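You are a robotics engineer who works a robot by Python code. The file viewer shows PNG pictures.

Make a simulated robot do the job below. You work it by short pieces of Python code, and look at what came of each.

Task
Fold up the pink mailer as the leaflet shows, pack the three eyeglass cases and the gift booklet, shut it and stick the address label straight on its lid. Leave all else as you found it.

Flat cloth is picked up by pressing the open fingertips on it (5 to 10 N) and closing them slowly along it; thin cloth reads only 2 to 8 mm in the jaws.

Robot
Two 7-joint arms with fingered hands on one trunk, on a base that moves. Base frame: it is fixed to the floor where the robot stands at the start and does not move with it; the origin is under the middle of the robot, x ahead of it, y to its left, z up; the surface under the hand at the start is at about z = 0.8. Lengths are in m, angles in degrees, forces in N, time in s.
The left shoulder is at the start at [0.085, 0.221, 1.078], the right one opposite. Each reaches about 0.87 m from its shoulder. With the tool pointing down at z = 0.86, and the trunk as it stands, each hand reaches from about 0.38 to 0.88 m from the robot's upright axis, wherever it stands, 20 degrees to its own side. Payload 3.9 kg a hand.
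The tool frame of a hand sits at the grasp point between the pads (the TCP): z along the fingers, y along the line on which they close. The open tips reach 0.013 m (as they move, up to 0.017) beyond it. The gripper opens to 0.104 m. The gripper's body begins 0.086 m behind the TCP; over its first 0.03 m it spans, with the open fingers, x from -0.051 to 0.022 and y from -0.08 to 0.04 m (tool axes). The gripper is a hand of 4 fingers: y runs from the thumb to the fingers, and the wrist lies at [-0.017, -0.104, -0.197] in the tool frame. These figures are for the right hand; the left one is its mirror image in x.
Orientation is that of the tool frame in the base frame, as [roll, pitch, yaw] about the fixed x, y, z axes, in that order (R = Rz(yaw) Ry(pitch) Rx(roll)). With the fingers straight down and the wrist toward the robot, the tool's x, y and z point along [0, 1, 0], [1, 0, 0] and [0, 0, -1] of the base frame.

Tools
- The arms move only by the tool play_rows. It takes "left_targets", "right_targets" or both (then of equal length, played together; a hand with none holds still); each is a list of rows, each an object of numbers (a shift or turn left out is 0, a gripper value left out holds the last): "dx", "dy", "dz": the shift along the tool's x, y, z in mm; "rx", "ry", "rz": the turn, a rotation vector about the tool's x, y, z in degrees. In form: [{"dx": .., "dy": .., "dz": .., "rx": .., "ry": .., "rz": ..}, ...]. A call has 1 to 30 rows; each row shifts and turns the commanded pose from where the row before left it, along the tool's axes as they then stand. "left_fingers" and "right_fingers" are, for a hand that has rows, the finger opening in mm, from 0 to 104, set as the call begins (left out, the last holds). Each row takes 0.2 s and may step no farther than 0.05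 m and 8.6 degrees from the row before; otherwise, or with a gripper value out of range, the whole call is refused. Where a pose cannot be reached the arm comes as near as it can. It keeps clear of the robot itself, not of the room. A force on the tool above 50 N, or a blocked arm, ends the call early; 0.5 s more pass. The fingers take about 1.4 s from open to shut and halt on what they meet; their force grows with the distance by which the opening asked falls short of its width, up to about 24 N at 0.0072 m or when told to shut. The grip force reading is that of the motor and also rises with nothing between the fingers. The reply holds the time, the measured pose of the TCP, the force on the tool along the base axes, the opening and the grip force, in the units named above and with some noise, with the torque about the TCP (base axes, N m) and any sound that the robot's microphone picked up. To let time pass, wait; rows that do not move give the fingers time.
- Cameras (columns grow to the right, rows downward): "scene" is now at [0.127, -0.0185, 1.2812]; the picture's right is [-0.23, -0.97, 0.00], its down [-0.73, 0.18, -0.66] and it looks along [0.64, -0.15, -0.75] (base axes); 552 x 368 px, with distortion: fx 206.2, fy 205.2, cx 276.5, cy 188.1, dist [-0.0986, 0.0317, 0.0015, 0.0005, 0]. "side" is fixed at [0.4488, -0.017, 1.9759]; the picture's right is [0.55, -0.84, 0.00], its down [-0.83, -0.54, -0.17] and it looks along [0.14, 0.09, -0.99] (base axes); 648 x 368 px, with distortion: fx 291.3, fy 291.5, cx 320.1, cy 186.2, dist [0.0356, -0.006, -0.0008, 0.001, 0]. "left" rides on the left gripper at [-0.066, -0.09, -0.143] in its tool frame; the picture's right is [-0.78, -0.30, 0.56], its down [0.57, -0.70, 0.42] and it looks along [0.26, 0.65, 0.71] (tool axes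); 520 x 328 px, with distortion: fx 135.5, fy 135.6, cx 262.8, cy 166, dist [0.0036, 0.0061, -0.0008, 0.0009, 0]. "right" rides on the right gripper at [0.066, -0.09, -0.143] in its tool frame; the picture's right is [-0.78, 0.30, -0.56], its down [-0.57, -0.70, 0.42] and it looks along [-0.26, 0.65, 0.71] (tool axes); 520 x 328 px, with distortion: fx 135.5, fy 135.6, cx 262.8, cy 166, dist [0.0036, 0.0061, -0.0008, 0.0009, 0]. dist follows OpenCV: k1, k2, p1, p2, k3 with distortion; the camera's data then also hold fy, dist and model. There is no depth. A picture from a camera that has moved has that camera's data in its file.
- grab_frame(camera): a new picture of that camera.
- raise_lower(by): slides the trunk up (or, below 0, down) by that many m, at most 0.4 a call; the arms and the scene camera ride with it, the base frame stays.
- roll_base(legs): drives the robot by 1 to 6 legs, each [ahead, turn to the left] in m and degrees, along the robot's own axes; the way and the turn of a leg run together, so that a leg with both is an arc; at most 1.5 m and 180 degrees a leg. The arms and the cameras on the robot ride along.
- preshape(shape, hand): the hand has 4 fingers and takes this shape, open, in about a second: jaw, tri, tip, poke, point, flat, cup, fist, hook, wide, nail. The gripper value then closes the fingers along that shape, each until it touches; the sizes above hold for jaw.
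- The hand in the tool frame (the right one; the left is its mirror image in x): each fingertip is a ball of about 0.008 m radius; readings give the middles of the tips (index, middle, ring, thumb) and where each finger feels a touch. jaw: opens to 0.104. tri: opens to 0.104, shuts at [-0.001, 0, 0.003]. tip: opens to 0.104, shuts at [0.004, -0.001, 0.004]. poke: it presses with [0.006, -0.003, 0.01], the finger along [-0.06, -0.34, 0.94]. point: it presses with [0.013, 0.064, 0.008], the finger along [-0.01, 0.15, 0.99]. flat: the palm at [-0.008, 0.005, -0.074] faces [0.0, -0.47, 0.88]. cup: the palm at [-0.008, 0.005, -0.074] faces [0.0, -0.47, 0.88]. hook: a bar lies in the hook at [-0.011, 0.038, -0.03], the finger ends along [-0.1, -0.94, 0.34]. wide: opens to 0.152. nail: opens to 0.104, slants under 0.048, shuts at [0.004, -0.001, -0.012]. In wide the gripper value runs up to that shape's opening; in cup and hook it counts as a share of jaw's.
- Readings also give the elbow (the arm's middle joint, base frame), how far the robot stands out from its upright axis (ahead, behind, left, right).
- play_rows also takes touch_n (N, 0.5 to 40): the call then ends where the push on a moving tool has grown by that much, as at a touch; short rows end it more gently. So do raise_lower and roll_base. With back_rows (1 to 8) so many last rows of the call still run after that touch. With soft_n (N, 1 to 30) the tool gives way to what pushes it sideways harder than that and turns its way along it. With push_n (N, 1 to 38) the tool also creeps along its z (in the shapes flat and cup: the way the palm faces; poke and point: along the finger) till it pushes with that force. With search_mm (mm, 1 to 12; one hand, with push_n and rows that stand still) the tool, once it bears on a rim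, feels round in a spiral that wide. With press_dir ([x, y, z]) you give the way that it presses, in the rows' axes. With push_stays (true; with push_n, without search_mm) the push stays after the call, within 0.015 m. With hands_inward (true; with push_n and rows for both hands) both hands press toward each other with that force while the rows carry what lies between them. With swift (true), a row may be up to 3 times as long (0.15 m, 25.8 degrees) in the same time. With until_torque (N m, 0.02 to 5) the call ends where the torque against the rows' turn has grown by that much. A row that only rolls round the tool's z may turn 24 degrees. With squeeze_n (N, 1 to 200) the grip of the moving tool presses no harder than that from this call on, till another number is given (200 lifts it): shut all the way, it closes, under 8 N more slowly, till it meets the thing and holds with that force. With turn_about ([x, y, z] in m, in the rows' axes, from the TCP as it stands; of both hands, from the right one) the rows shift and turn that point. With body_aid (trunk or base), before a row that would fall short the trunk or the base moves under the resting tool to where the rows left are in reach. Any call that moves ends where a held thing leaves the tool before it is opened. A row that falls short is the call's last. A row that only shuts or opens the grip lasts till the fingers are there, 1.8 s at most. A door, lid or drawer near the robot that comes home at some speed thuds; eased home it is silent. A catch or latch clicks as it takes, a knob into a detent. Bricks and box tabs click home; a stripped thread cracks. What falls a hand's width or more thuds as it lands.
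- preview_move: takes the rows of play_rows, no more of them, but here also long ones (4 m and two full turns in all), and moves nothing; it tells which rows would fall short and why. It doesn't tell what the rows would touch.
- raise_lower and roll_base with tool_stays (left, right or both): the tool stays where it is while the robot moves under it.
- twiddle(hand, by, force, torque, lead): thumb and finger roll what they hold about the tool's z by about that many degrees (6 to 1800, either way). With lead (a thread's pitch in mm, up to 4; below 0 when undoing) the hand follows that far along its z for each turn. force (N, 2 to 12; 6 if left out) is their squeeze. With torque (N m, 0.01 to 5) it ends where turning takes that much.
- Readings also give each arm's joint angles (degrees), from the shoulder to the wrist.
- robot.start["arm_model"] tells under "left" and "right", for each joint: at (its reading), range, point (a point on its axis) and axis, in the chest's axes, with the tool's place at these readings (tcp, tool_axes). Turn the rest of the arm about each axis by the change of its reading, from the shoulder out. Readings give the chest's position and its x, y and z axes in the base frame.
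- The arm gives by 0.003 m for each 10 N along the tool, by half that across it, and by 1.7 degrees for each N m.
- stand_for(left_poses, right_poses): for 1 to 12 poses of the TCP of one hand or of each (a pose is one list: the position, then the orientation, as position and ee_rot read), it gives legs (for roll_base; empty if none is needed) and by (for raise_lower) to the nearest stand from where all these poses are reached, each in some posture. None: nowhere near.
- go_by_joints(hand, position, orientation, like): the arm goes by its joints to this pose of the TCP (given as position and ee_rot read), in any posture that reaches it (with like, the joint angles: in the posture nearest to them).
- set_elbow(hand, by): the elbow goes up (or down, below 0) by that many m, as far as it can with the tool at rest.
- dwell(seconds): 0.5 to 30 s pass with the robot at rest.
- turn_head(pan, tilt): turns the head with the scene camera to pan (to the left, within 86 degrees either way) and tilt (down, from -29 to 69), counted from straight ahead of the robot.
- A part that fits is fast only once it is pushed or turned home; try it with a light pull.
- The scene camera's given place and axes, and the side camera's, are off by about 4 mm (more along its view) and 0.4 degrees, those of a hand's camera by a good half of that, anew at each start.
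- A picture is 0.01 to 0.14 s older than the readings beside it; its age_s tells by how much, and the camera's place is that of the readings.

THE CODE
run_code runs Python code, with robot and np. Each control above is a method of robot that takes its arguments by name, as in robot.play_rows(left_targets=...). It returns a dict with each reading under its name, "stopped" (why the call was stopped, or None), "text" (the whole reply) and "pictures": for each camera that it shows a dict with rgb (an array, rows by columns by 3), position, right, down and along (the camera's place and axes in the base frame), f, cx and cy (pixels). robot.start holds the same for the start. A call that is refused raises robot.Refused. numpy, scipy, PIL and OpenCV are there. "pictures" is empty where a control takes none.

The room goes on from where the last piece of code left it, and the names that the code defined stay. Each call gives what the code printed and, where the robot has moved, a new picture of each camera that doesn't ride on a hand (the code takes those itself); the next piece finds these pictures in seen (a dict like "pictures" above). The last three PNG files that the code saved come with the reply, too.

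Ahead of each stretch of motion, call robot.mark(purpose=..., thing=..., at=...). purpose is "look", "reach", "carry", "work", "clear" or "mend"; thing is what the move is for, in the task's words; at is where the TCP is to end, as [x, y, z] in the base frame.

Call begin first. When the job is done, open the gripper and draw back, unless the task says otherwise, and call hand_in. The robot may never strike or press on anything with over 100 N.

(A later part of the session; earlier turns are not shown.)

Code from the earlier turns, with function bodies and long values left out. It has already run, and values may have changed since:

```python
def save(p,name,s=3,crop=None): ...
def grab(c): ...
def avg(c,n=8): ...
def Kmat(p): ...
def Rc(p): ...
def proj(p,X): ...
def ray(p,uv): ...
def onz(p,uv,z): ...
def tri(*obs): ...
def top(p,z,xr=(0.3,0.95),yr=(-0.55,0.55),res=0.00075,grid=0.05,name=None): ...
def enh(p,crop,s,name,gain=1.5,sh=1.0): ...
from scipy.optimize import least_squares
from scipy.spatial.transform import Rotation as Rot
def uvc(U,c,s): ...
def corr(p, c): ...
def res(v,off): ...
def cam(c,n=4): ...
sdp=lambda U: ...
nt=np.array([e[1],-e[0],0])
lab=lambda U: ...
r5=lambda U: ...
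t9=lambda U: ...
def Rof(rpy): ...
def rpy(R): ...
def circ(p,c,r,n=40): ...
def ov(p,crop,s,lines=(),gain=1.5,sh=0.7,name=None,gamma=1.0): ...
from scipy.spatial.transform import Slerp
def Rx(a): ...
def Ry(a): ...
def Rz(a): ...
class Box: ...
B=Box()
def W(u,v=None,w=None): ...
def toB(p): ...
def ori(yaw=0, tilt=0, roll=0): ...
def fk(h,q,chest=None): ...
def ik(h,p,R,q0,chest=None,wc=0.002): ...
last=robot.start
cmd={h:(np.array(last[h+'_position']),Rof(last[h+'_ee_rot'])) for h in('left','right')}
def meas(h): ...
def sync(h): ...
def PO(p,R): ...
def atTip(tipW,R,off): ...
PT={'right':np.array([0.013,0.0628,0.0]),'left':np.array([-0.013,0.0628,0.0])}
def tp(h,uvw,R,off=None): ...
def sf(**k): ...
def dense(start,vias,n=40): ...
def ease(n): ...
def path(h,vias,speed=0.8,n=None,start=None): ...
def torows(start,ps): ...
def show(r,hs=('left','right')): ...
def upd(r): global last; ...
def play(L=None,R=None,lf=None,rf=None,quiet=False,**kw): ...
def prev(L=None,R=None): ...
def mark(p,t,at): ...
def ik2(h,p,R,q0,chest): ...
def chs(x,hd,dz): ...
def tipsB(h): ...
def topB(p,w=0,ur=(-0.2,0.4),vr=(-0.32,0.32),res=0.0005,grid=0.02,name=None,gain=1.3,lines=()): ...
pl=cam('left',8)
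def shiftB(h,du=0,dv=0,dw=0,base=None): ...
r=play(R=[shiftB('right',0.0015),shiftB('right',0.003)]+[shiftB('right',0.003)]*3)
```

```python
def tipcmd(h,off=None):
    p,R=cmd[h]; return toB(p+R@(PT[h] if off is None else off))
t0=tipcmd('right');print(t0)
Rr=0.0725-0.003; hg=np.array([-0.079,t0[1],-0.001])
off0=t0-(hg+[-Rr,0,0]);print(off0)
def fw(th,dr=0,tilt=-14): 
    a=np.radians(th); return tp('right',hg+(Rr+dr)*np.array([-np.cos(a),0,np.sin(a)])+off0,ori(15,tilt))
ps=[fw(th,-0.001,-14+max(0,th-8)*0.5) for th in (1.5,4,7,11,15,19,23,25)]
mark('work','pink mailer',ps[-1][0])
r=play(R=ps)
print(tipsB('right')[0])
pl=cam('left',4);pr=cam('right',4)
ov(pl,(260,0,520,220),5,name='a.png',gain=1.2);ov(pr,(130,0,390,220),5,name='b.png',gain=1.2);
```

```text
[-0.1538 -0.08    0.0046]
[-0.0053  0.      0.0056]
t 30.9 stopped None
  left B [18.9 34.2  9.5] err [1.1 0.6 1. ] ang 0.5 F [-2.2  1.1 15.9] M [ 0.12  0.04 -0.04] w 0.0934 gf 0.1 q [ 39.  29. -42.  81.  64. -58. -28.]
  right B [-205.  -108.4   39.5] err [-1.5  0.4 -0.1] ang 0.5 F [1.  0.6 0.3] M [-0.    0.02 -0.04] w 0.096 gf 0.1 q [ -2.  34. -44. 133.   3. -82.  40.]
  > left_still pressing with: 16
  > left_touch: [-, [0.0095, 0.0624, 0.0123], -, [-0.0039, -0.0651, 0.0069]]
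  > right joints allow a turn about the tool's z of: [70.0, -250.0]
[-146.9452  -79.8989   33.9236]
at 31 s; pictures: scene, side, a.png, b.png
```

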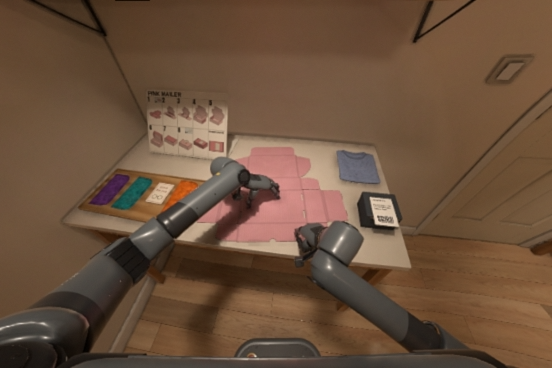

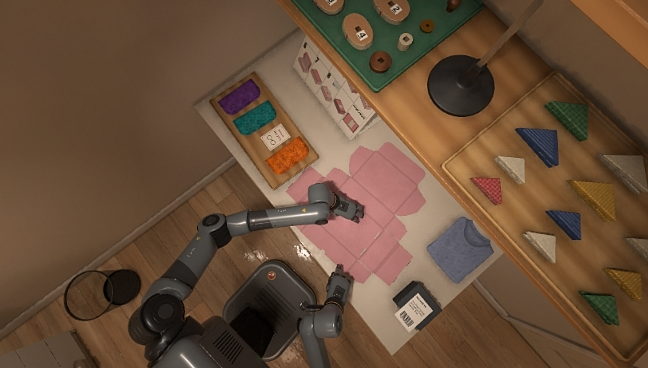

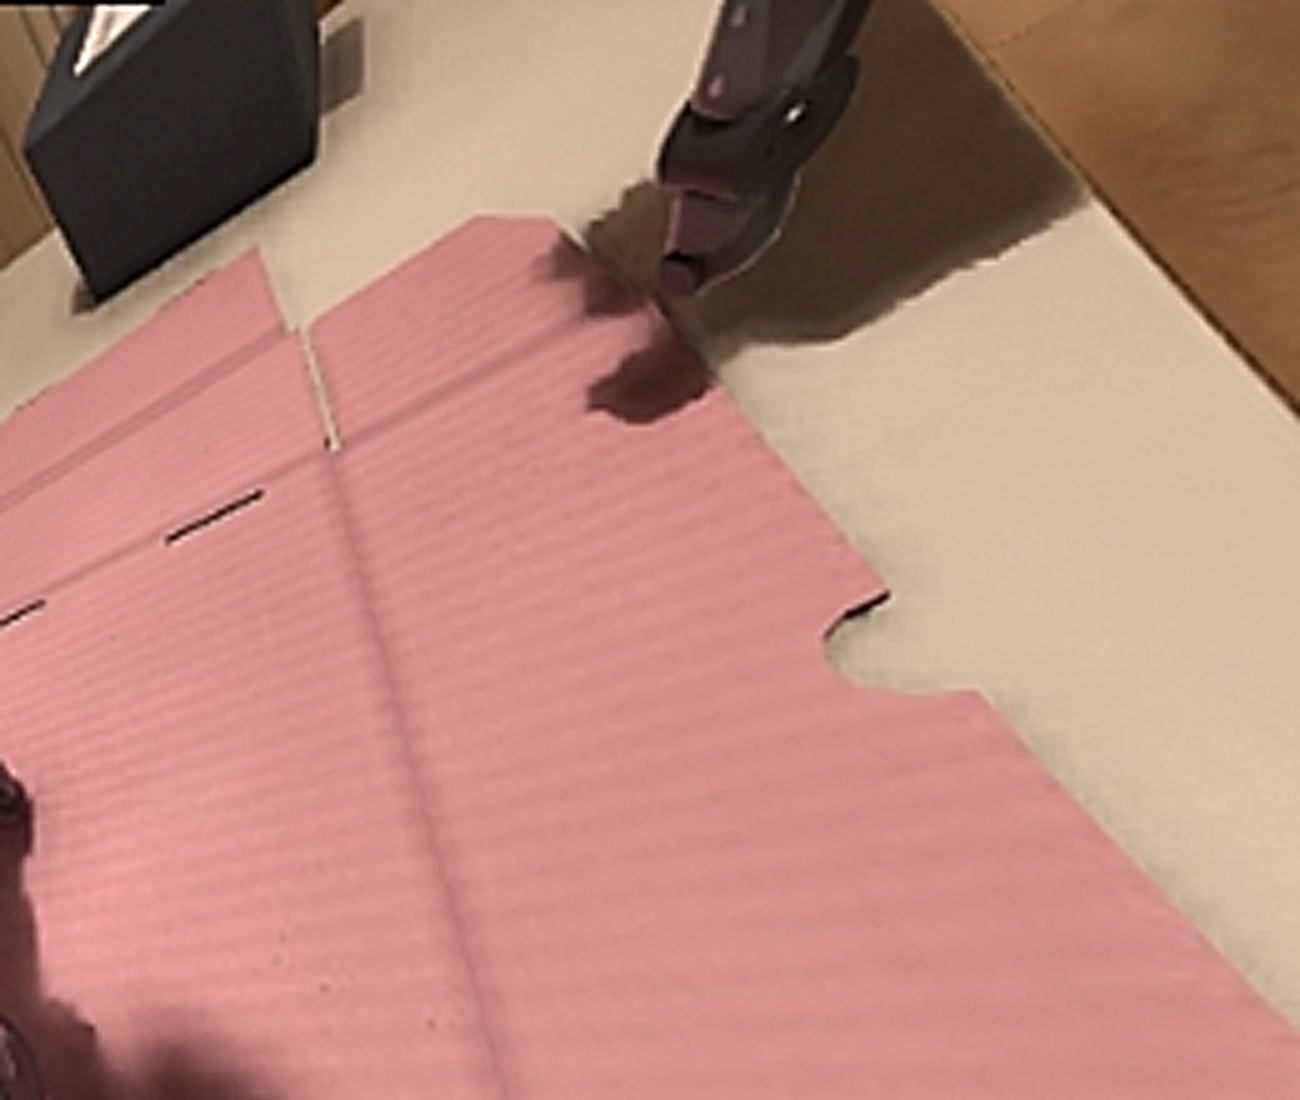

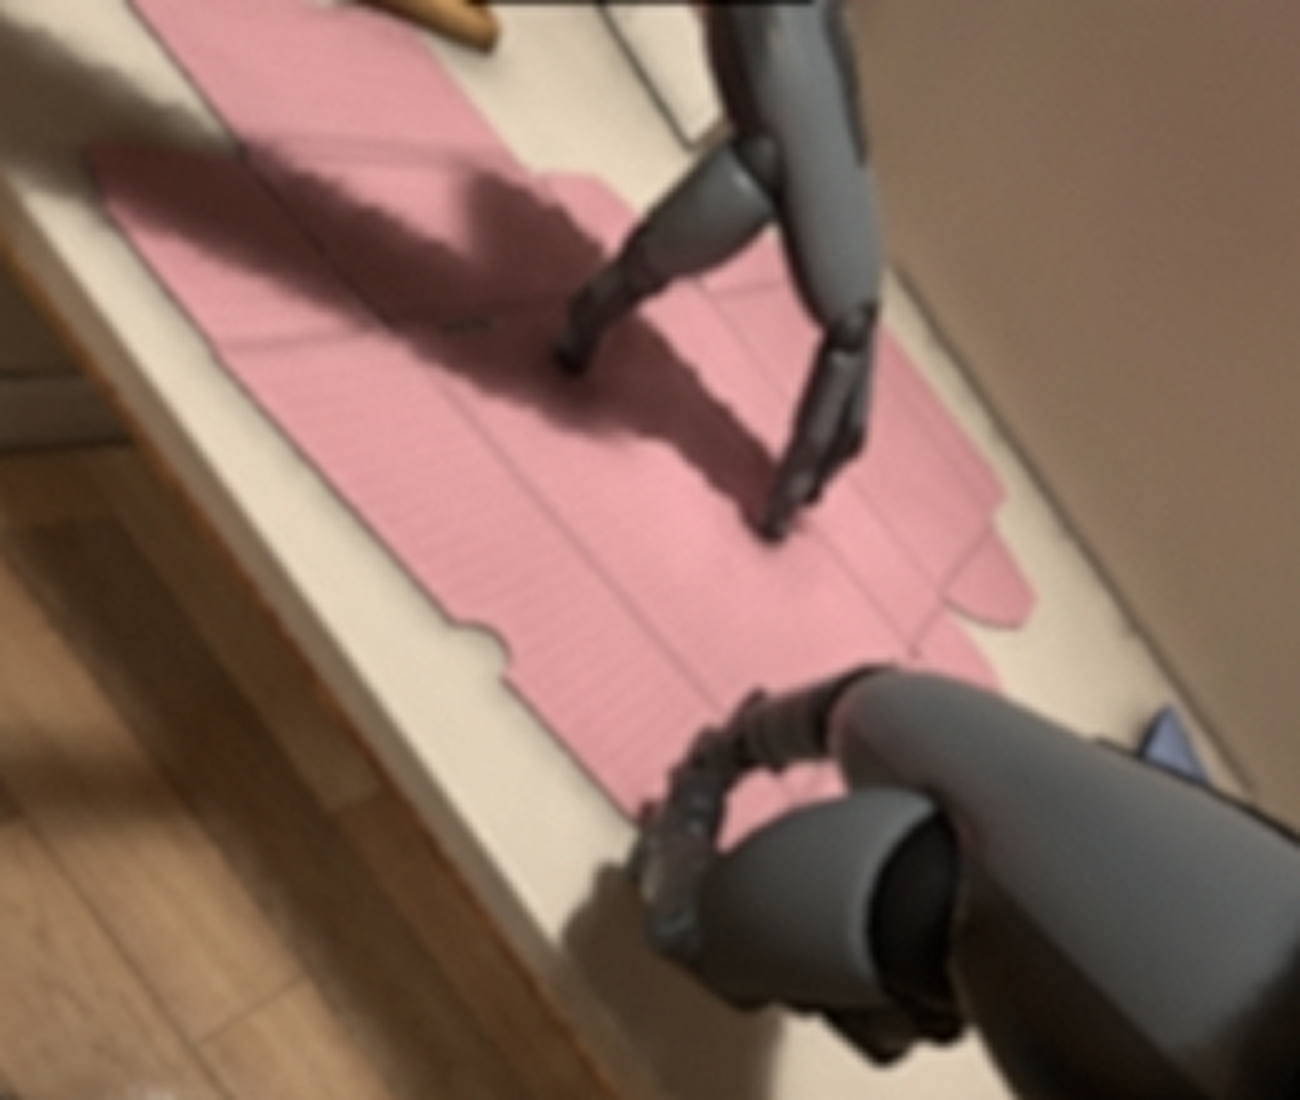

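```python
A=dict(F=0,Bk=0,lid=0,tuck=0,wL=0,wR=0,eFL=0,eFR=0,eBL=0,eBR=0,sL=0,sR=0,s1L=0,s1R=0,s2L=0,s2R=0)
def hinge(T,pt,ax,ang):
    M=np.eye(4);Q=Rot.from_rotvec(np.array(ax,float)*np.radians(ang)).as_matrix();M[:3,:3]=Q;M[:3,3]=np.array(pt)-Q@np.array(pt);return T@M
HW=-1.0
def panels(a=None,**k):
    a={**(a or A),**k};I=np.eye(4);out={}
    def add(n,T,pts):
        q=np.array([[u,v,0,1] for u,v in pts+pts[:1]],float); out[n]=((q@T.T)[:,:3]/1000,T)
    add('base',I,[(-79,-122.5),(-79,122.5),(79,122.5),(79,-122.5)])
    TF=hinge(I,(-79,0,HW),(0,1,0),a['F']); add('F',TF,[(-79,-120),(-151.5,-120),(-151.5,-11),(-141,-5),(-141,5),(-151.5,11),(-151.5,120),(-79,120)])
    TB=hinge(I,(79,0,HW),(0,-1,0),a['Bk']); add('Bk',TB,[(79,-120),(151.5,-120),(151.5,120),(79,120)])
    TL=hinge(TB,(151.5,0,HW),(0,-1,0),a['lid']); add('lid',TL,[(151.5,-111.5),(305,-111.5),(305,111.5),(151.5,111.5)])
    TT=hinge(TL,(305,0,HW),(0,-1,0),a['tuck']); add('tuck',TT,[(305,-107),(359,-107),(367,-103),(371,-95),(371,95),(367,103),(359,107),(305,107)])
    for s,n in((1,'L'),(-1,'R')):
        T=hinge(TL,(0,s*111.5,HW),(s,0,0),a['w'+n]); add('w'+n,T,[(154,s*111.5),(161,s*130),(174,s*146),(194,s*161),(220,s*175),(277,s*175),(299,s*111.5)])
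        T=hinge(TF,(0,s*120,HW),(s,0,0),a['eF'+n]); add('eF'+n,T,[(-81.5,s*120),(-82.5,s*194),(-134,s*194),(-145,s*172),(-149.5,s*120)])
        T=hinge(TB,(0,s*120,HW),(s,0,0),a['eB'+n]); add('eB'+n,T,[(81.5,s*120),(82.5,s*194),(134,s*194),(145,s*172),(149.5,s*120)])
        T=hinge(I,(0,s*122.5,HW),(s,0,0),a['s'+n]); add('s'+n,T,[(-79,s*122.5),(-79,s*195),(79,s*195),(79,s*122.5)])
        T=hinge(T,(0,s*195,HW),(s,0,0),a['s1'+n]); add('s1'+n,T,[(-76,s*195),(-76,s*204),(76,s*204),(76,s*195)])
        T=hinge(T,(0,s*204,HW),(s,0,0),a['s2'+n]); add('s2'+n,T,[(-75.5,s*204),(-72.5,s*273),(72.5,s*273),(75.5,s*204)])
    return out
def seg(P_,n=8):
    return np.vstack([np.linspace(a,b,n,endpoint=False) for a,b in zip(P_[:-1],P_[1:])]+[P_[-1:]])
def mlines(col=(0,255,0),only=None,**k):
    return [(W(seg(v[0])),col) for n,v in panels(**k).items() if only is None or n in only]
pl=cam('left',8)
ov(pl,(290,20,520,260),6,mlines()+mlines((0,80,255),['F','eFR'],F=10),name='a.png',gain=1.2);
```

```text
at 34 s; pictures: a.png
```

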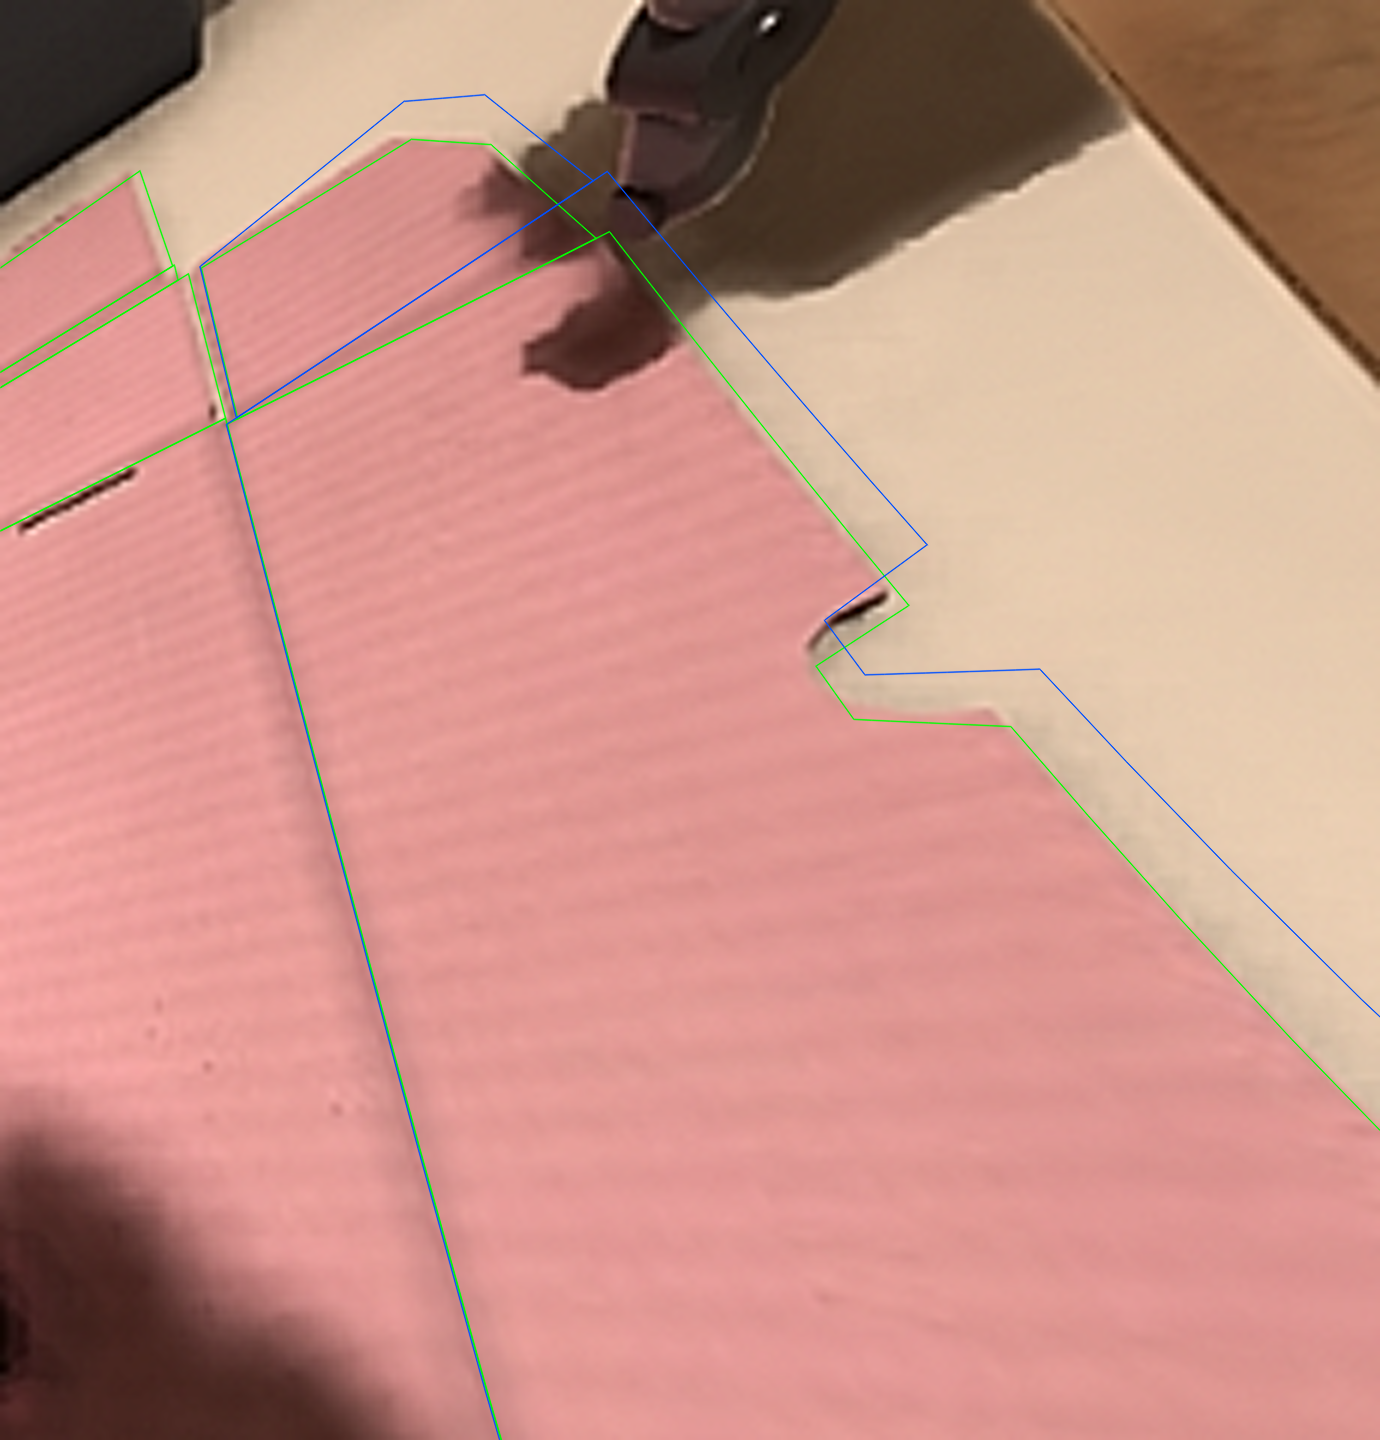

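```python
RS=ori(33,-10)
e=tp('right',(-0.161,-0.035,0.0049),RS)
mark('mend','pink mailer',e[0])
ps=path('right',[tp('right',(-0.164,-0.05,0.024),ori(26,-9)),tp('right',(-0.164,-0.035,0.011),RS)],speed=0.5)
r=play(R=ps,quiet=True)
r=play(R=path('right',[tp('right',(-0.163,-0.035,0.002),RS)],n=6),touch_n=1.5)
print(tipsB('right')[0])
r=play(R=path('right',[shiftB('right',0.011,0,-0.0003)],n=8),touch_n=5)
print(tipsB('right')[0],last['right_fingertips'][0])
```

```text
t 36.8 stopped stopped in row 6 (right hand): the force on the tool changed by as much as was asked; the commanded pose now lies on the row's line, as far along as the tool got
  left B [18.8 34.5  9.6] err [1.  0.9 1.1] ang 0.6 F [-0.8  2.  15.9] M [ 0.14  0.02 -0.03] w 0.094 gf 0.1 q [ 39.  29. -42.  81.  64. -58. -28.]
  right B [-209.1  -78.7   14. ] err [-1.4  0.8  1.1] ang 0.3 F [-0.  -0.4  1.5] M [ 0.06 -0.08  0.02] w 0.0 gf 0.0 q [  4.  34. -48. 129.  14. -79.  27.]
  > left_still pressing with: 16
  > left_touch: [-, [0.0092, 0.0633, 0.012], -, [-0.0046, -0.0645, 0.008]]
  > right_touch: [[0.0147, 0.0659, 0.0063], -, -, -]
  > right joints allow a turn about the tool's z of: [80.0, -230.0]
  > stopped in row 6 (right hand): the force on the tool changed by as much as was asked; the commanded pose now lies on the row's line, as far along as the tool got
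[-163.8599  -35.0432    3.011 ]
t 39.0 stopped stopped in row 8 (right hand): the force on the tool changed by as much as was asked; the commanded pose now lies on the row's line, as far along as the tool got
  left B [18.6 34.8  9.8] err [0.8 1.2 1.3] ang 0.6 F [-0.9  2.4 15.6] M [ 0.15 -0.   -0.01] w 0.094 gf 0.1 q [ 39.  29. -42.  81.  64. -58. -28.]
  right B [-201.7  -79.1   15. ] err [-3.5 -0.4  1.3] ang 0.4 F [-3.1  0.1  3.1] M [ 0.11 -0.07  0.13] w 0.0961 gf 0.1 q [  6.  34. -47. 127.  16. -79.  26.]
  > left_still pressing with: 16
  > left_touch: [-, [0.0088, 0.0631, 0.0122], -, [-0.0045, -0.0653, 0.0081]]
  > right_touch: [[0.0134, 0.0672, 0.0055], -, -, -]
  > right joints allow a turn about the tool's z of: [80.0, -230.0]
  > stopped in row 8 (right hand): the force on the tool changed by as much as was asked; the commanded pose now lies on the row's line, as far along as the tool got
[-158.4117  -34.5223    4.6307] [0.0136, 0.0615, -0.0001]
at 39 s; pictures: scene, side
```

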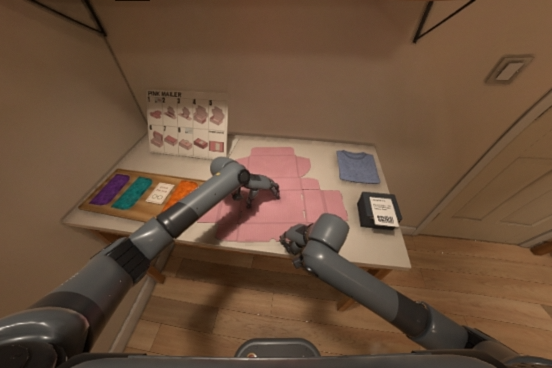

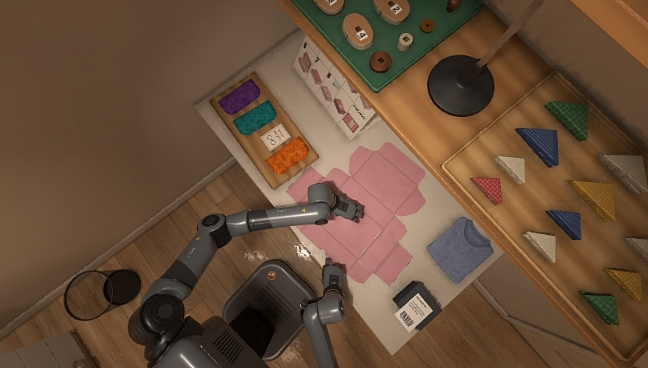

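```python
def dirT(h,dB): return [float(x) for x in cmd[h][1].T@Rz(B.yaw)@np.array(dB,float)]
sync('right')
mark('work','pink mailer',shiftB('right',0.004,0,0.001)[0])
e=shiftB('right',0.002,0,0.0003)
r=play(R=[e]*5,push_n=7,press_dir=dirT('right',[1,0,0]))
print(tipsB('right')[0],last['right_fingertips'][0])
pl=cam('left',6)
ov(pl,(340,20,480,160),9,mlines(),name='a.png',gain=1.2,gamma=0.7);
```

```text
t 40.6 stopped None
  left B [18.6 34.8  9.6] err [0.8 1.2 1.1] ang 0.7 F [ 1.6  2.8 15.6] M [0.17 0.01 0.02] w 0.094 gf 0.1 q [ 39.  29. -42.  81.  63. -58. -28.]
  right B [-200.   -78.8   14.7] err [-0.3  0.3 -0.6] ang 0.3 F [-7.9 -2.1  3.3] M [ 0.18 -0.03  0.29] w 0.0961 gf 0.0 q [  6.  34. -47. 127.  16. -78.  26.]
  > left_mean force: [1.38, 1.22, 15.01]
  > left_still pressing with: 16
  > left_touch: [-, [0.0084, 0.0627, 0.0118], -, [-0.0037, -0.065, 0.0089]]
  > right_mean force: [-7.08, 1.2, 3.59]
  > right_touch: [[0.0113, 0.0674, 0.004], -, -, -]
  > right joints allow a turn about the tool's z of: [80.0, -230.0]
[-157.8237  -34.9412    3.1213] [0.0133, 0.0605, 0.0013]
at 41 s; pictures: scene, side, a.png
```

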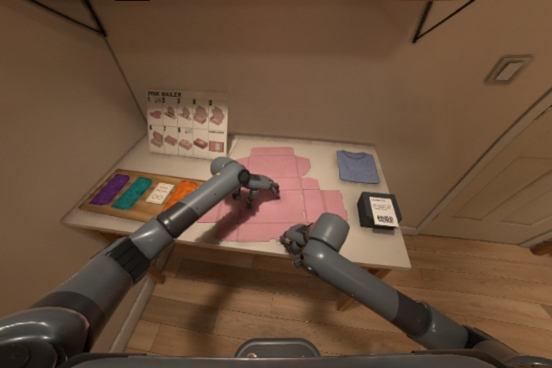

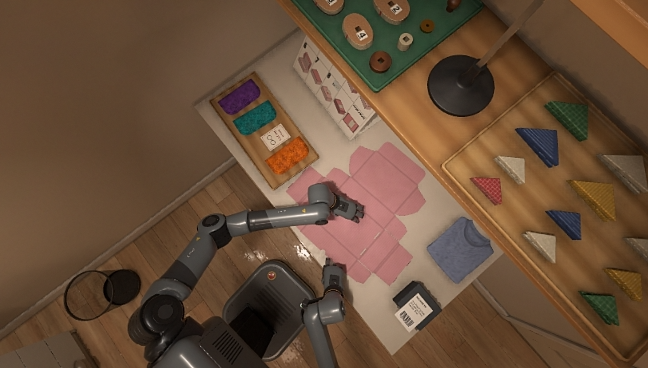

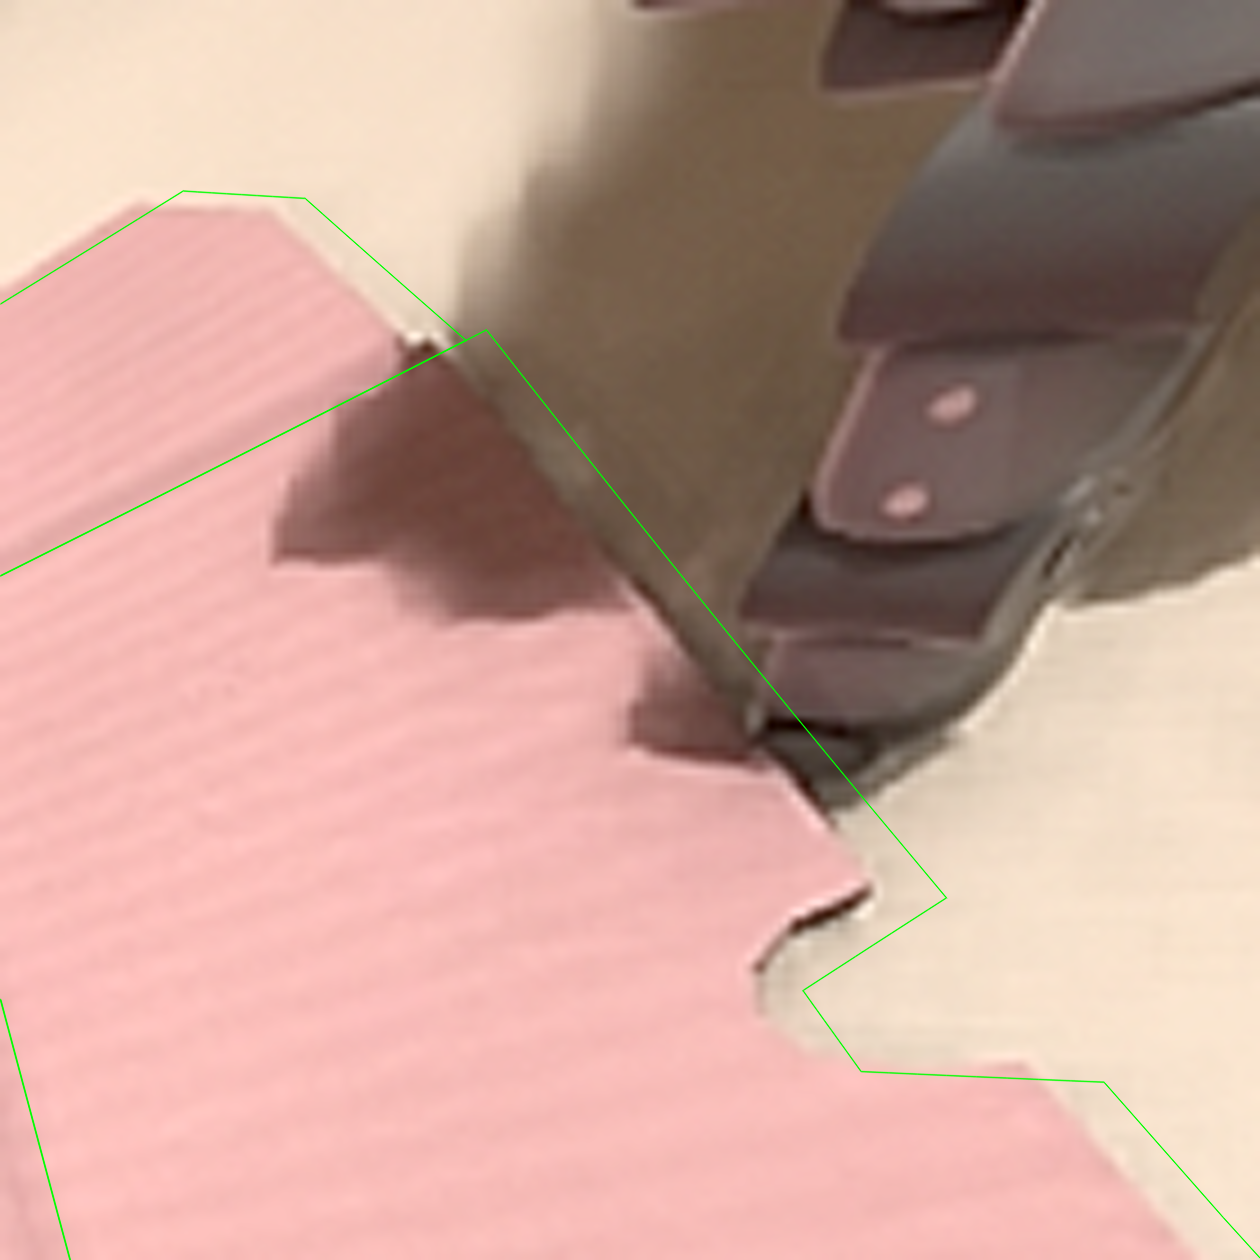

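```python
t0=tipcmd('right');print(t0)
Rr=0.0725; 
def fw(th,tilt): 
    a=np.radians(th); return tp('right',t0+Rr*np.array([1-np.cos(a),0,np.sin(a)]),Rz(B.yaw)@Ry(-tilt)@Rz(-B.yaw)@RS)
ps=[fw(th,max(0,th-3)*0.7) for th in (1,2.2,3.6,5.2,7,9,11.5,14,17,20)]
mark('work','pink mailer',ps[-1][0])
r=play(R=ps,push_n=7,press_dir=dirT('right',[1,0,0]))
print(tipsB('right')[0],last['right_fingertips'][0])
pl=cam('left',4)
ov(pl,(300,0,520,200),6,mlines()+mlines((0,80,255),['F','eFR'],F=20),name='a.png',gain=1.2,gamma=0.8);
```

```text
[-0.155  -0.0343  0.0046]
t 43.3 stopped None
  left B [19.5 33.9 10.1] err [1.7 0.3 1.6] ang 0.4 F [ 1.2  1.  16.3] M [ 0.06 -0.03  0.01] w 0.0946 gf 0.1 q [ 39.  29. -42.  81.  64. -57. -28.]
  right B [-189.9  -80.4   30.4] err [ 6.8 -1.5 -0.4] ang 0.5 F [0.6 1.3 0.5] M [ 0.02 -0.03 -0.02] w 0.0001 gf 0.0 q [  2.  36. -50. 130.   2. -72.  28.]
  > left_still pressing with: 16
  > left_touch: [-, [0.0092, 0.0621, 0.0127], -, [-0.0043, -0.0639, 0.0084]]
  > right joints allow a turn about the tool's z of: [90.0, -250.0]
[-143.0182  -36.0121   28.3788] [0.0128, 0.0633, 0.0002]
at 44 s; pictures: scene, side, a.png
```

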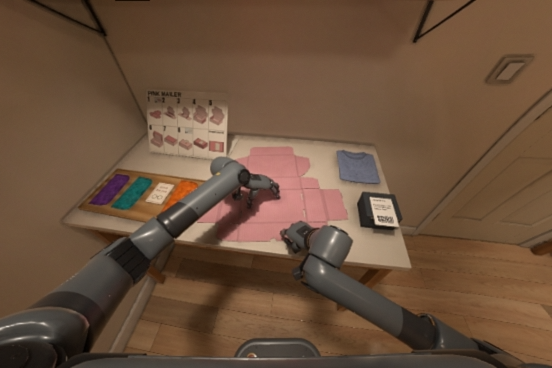

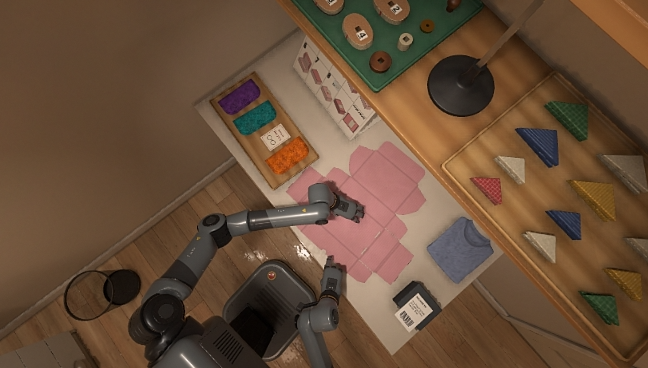

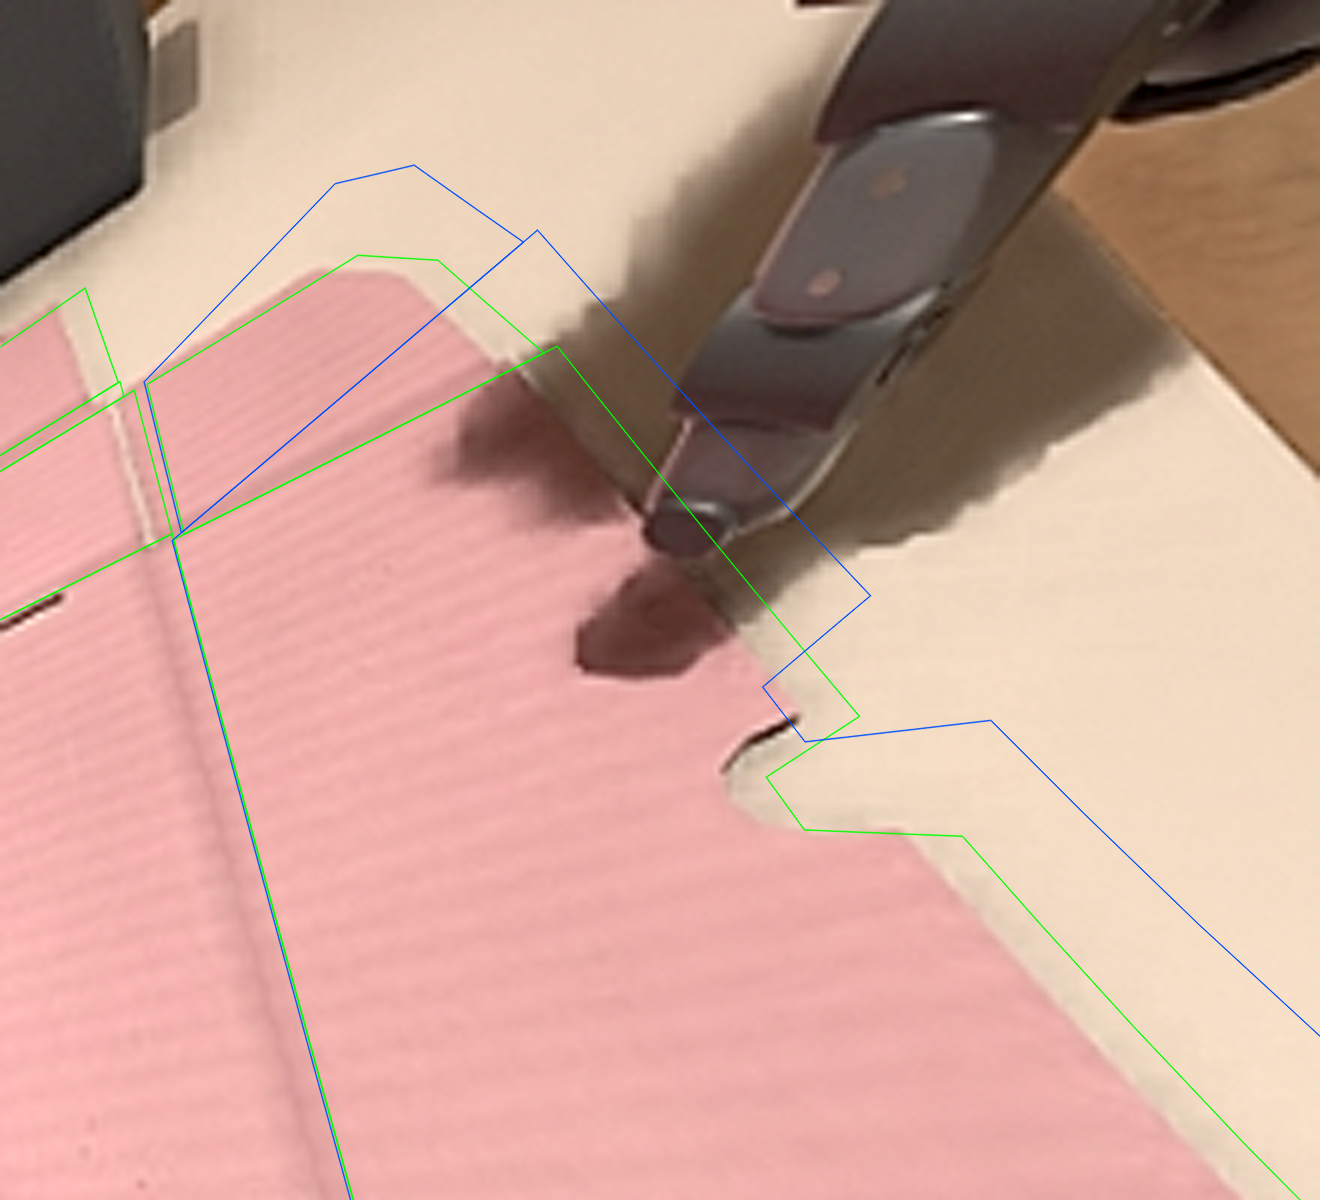

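```python
def ptB(n,uv,a=None,**k):
    T=panels(a,**k)[n][1]; return (T@np.array([uv[0],uv[1],uv[2] if len(uv)>2 else 0,1.]))[:3]/1000
def fitpts(obs,free,pose=True,apply=True):
    c0=B.c.copy();y0=B.yaw
    def f(x):
        a={**A,**dict(zip(free,x[3:]))};Pn=panels(a);r=[]
        for p,n,uv,px in obs:
            q=(Pn[n][1]@np.array([uv[0],uv[1],uv[2] if len(uv)>2 else 0,1.]))[:3]/1000
            w=c0+Rz(y0)@np.array([x[0],x[1],0])/1000+Rz(y0+x[2])@q
            r+=list(proj(p,w)-px)
        return np.r_[r,x[:3]*(0.01 if pose else 100),0.002*(x[3:]-[A[k] for k in free])]
    s=least_squares(f,np.r_[0,0,0,[A[k] for k in free]].astype(float)); x=s.x
    print('du,dv,dyaw',np.round(x[:3],2),dict(zip(free,np.round(x[3:],1))),'res',np.round(s.fun[:2*len(obs)],1))
    if apply:
        B.c=c0+Rz(y0)@np.array([x[0],x[1],0])/1000;B.yaw=y0+x[2];A.update(dict(zip(free,[float(v) for v in x[3:]])))
    return x
pl=cam('left',8)
topB(pl,ur=(-0.18,0.2),vr=(-0.3,0.2),res=0.00033,name='a.png');
pr=cam('right',8)
ov(pr,(150,40,330,220),7,mlines(),name='b.png',gain=1.2,sh=1.2);
```

```text
at 48 s; pictures: a.png, b.png
```

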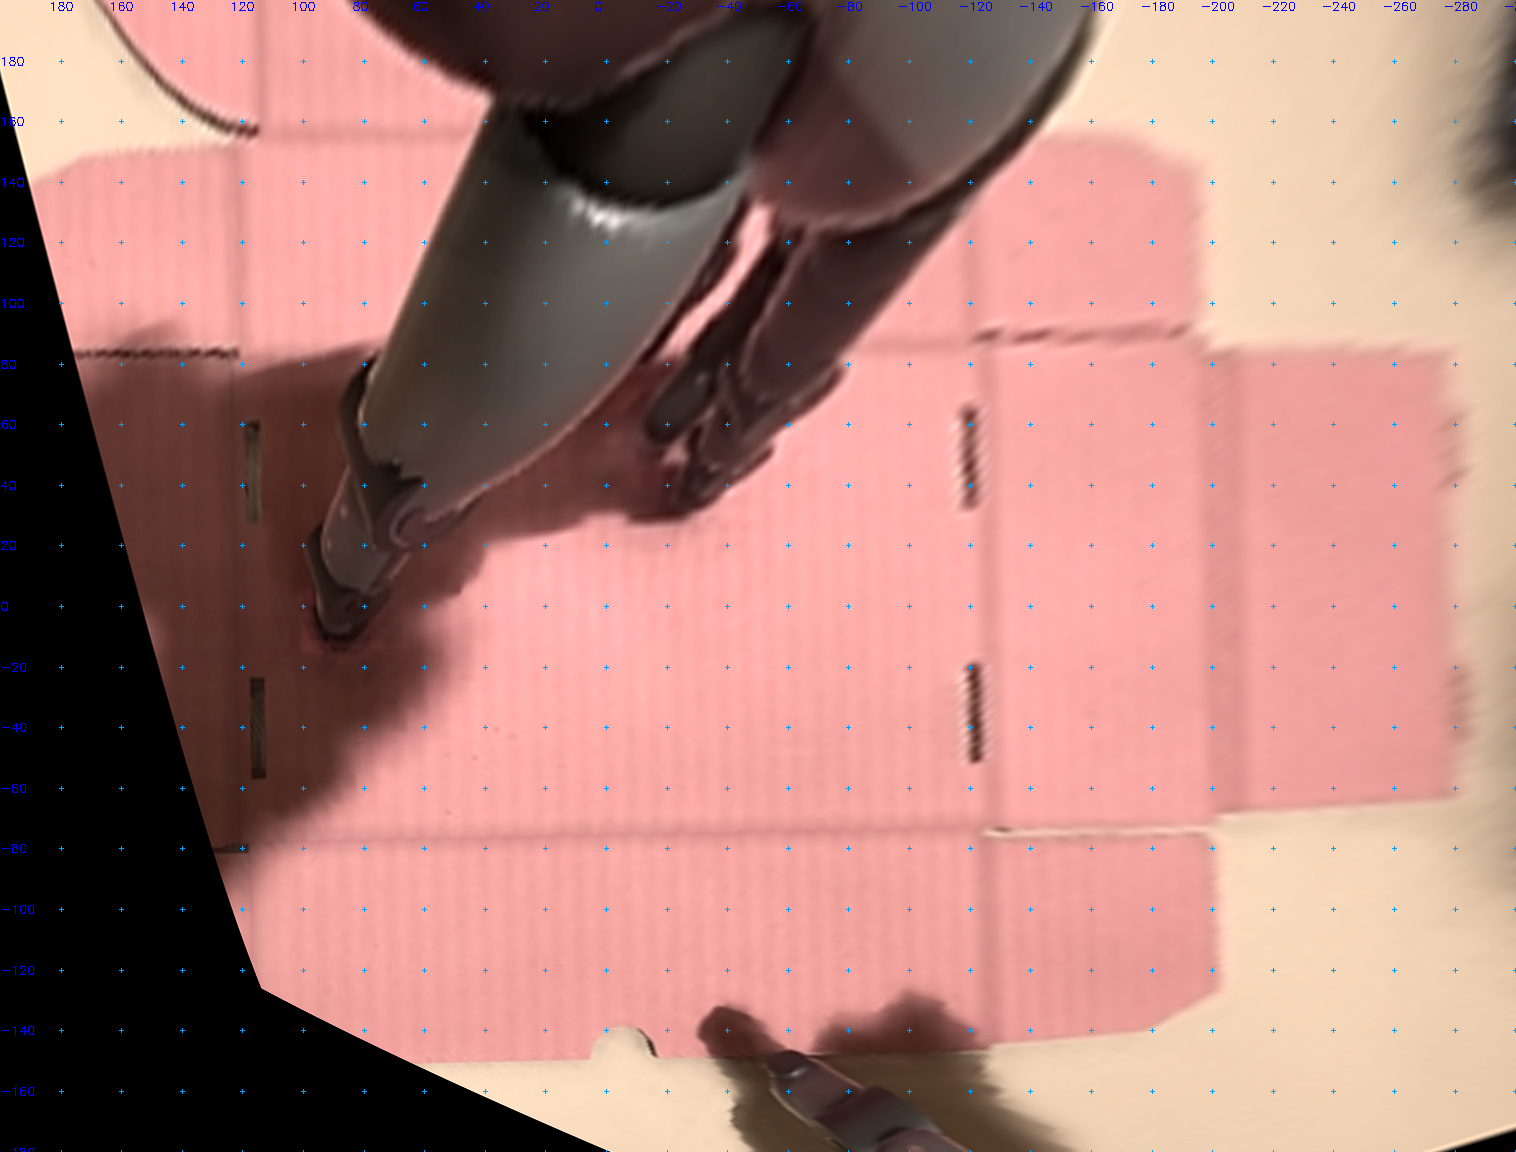

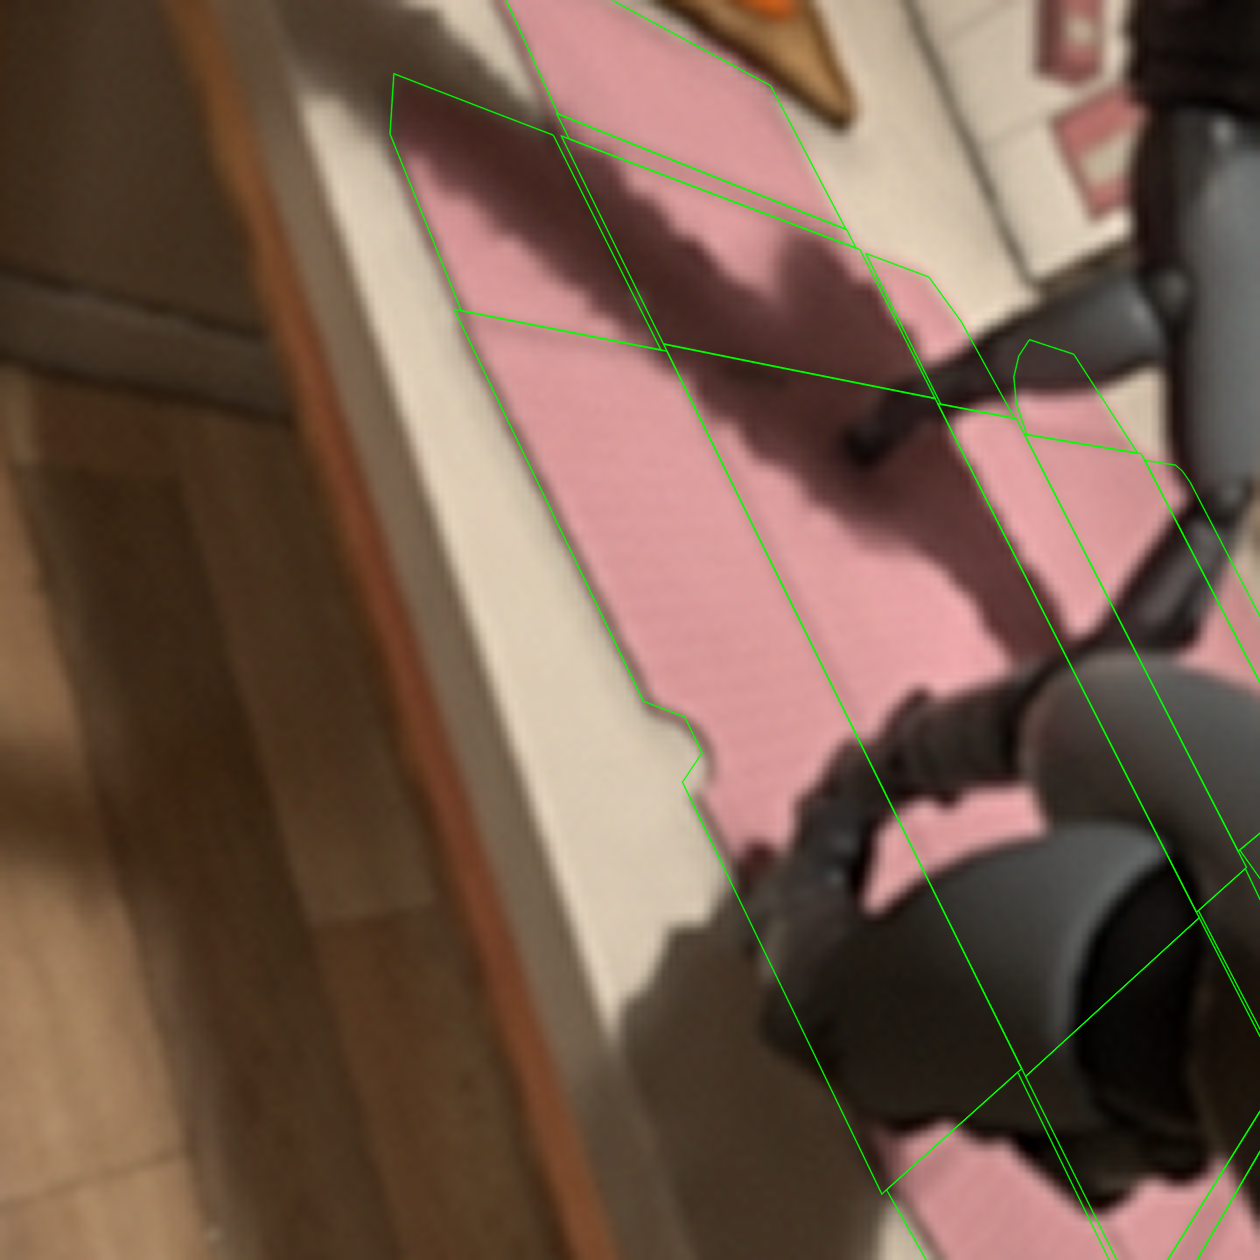

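```python
B.c=W(0.0043,-0.0027,0);B.yaw+=1.1
et=np.array([-nt[1],nt[0],0]); TY=np.degrees(np.arctan2(nt[1],nt[0]))
sync('left');sync('right')
IL=np.array([-0.0124,0.0589,0.0033])
p,R=cmd['left'];tipW=p+R@IL;print(toB(tipW))
R2=R@Ry(13)@Rx(3.5)
print([toB(tipW+R2@(np.array(q)-IL))[2] for q in last['left_fingertips']])
R3=R@Ry(-13)@Rx(3.5)
print([toB(tipW+R3@(np.array(q)-IL))[2] for q in last['left_fingertips']])
cT=nt*0.431+et*0.07;cT[2]=B.c[2];print(cT,B.c,B.yaw,TY)
```

```text
[ 0.0286 -0.0226  0.0085]
[np.float64(0.008521951347451706), np.float64(0.01260851151090614), np.float64(0.022884912756953812), np.float64(0.016768693673338664)]
[np.float64(0.008521951347451706), np.float64(0.001989560325156736), np.float64(0.0014965150380465975), np.float64(0.011371801793682024)]
[ 0.4321 -0.0631  0.803 ] [ 0.561  -0.0844  0.803 ] -8.417615774165144 -17.534311201085135
at 48 s; pictures: none, as the robot has not moved
```

```python
tb=toB(tipW); c0=B.c.copy();y0=B.yaw
def dragpose(s,Rl):
    c=c0+(cT-c0)*s;y=y0+(TY-y0)*s
    Rr_=Rz(y-y0)@Rl
    return (c+Rz(y)@tb-Rr_@IL,Rr_)
sl=Slerp([0,1],Rot.from_matrix([R,R2]))
ps=[dragpose(0,sl(s).as_matrix()) for s in (0.2,0.5,0.8,1)]+[dragpose(s,R2) for s in (0.02,0.08,0.17,0.27,0.37,0.46,0.52,0.55)]
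mark('carry','pink mailer',dragpose(1,R2)[0])
r=play(L=ps,push_n=8,press_dir=dirT('left',[0,0,-1]),push_stays=True)
sync('left');print(tipsB('left'))
B.c=c0+(cT-c0)*0.55;B.yaw=y0+(TY-y0)*0.55
pl=cam('left',4)
topB(pl,ur=(-0.18,0.2),vr=(-0.3,0.2),res=0.00033,name='a.png');
```

```text
t 51.1 stopped None
  left B [-51.   34.7  11.6] err [ 3.6 -0.6 -4.7] ang 1.7 F [ 5.1  0.4 12.2] M [-0.76 -0.17  0.32] w 0.0972 gf 0.0 q [ 27.  36. -47. 104.  42. -55. -18.]
  right B [-194.6  -72.5   29.4] err [ 1.1  1.5 -1. ] ang 0.2 F [-0.9 -0.3  0.3] M [ 0.03  0.02 -0.01] w 0.0957 gf 0.1 q [  2.  36. -50. 130.   2. -72.  28.]
  > left_still pressing with: 8
  > left_touch: [[-0.0159, 0.0633, 0.0075], [0.0069, 0.0612, 0.0133], -, -]
  > left joints allow a turn about the tool's z of: [180.0, -80.0]
[[-40.2488 -25.6093   6.6701]
 [-19.2616 -16.4524   9.5053]
 [  1.9532  -9.6637  19.6978]
 [-72.2448  90.8252   9.9562]]
at 51 s; pictures: scene, side, a.png
```

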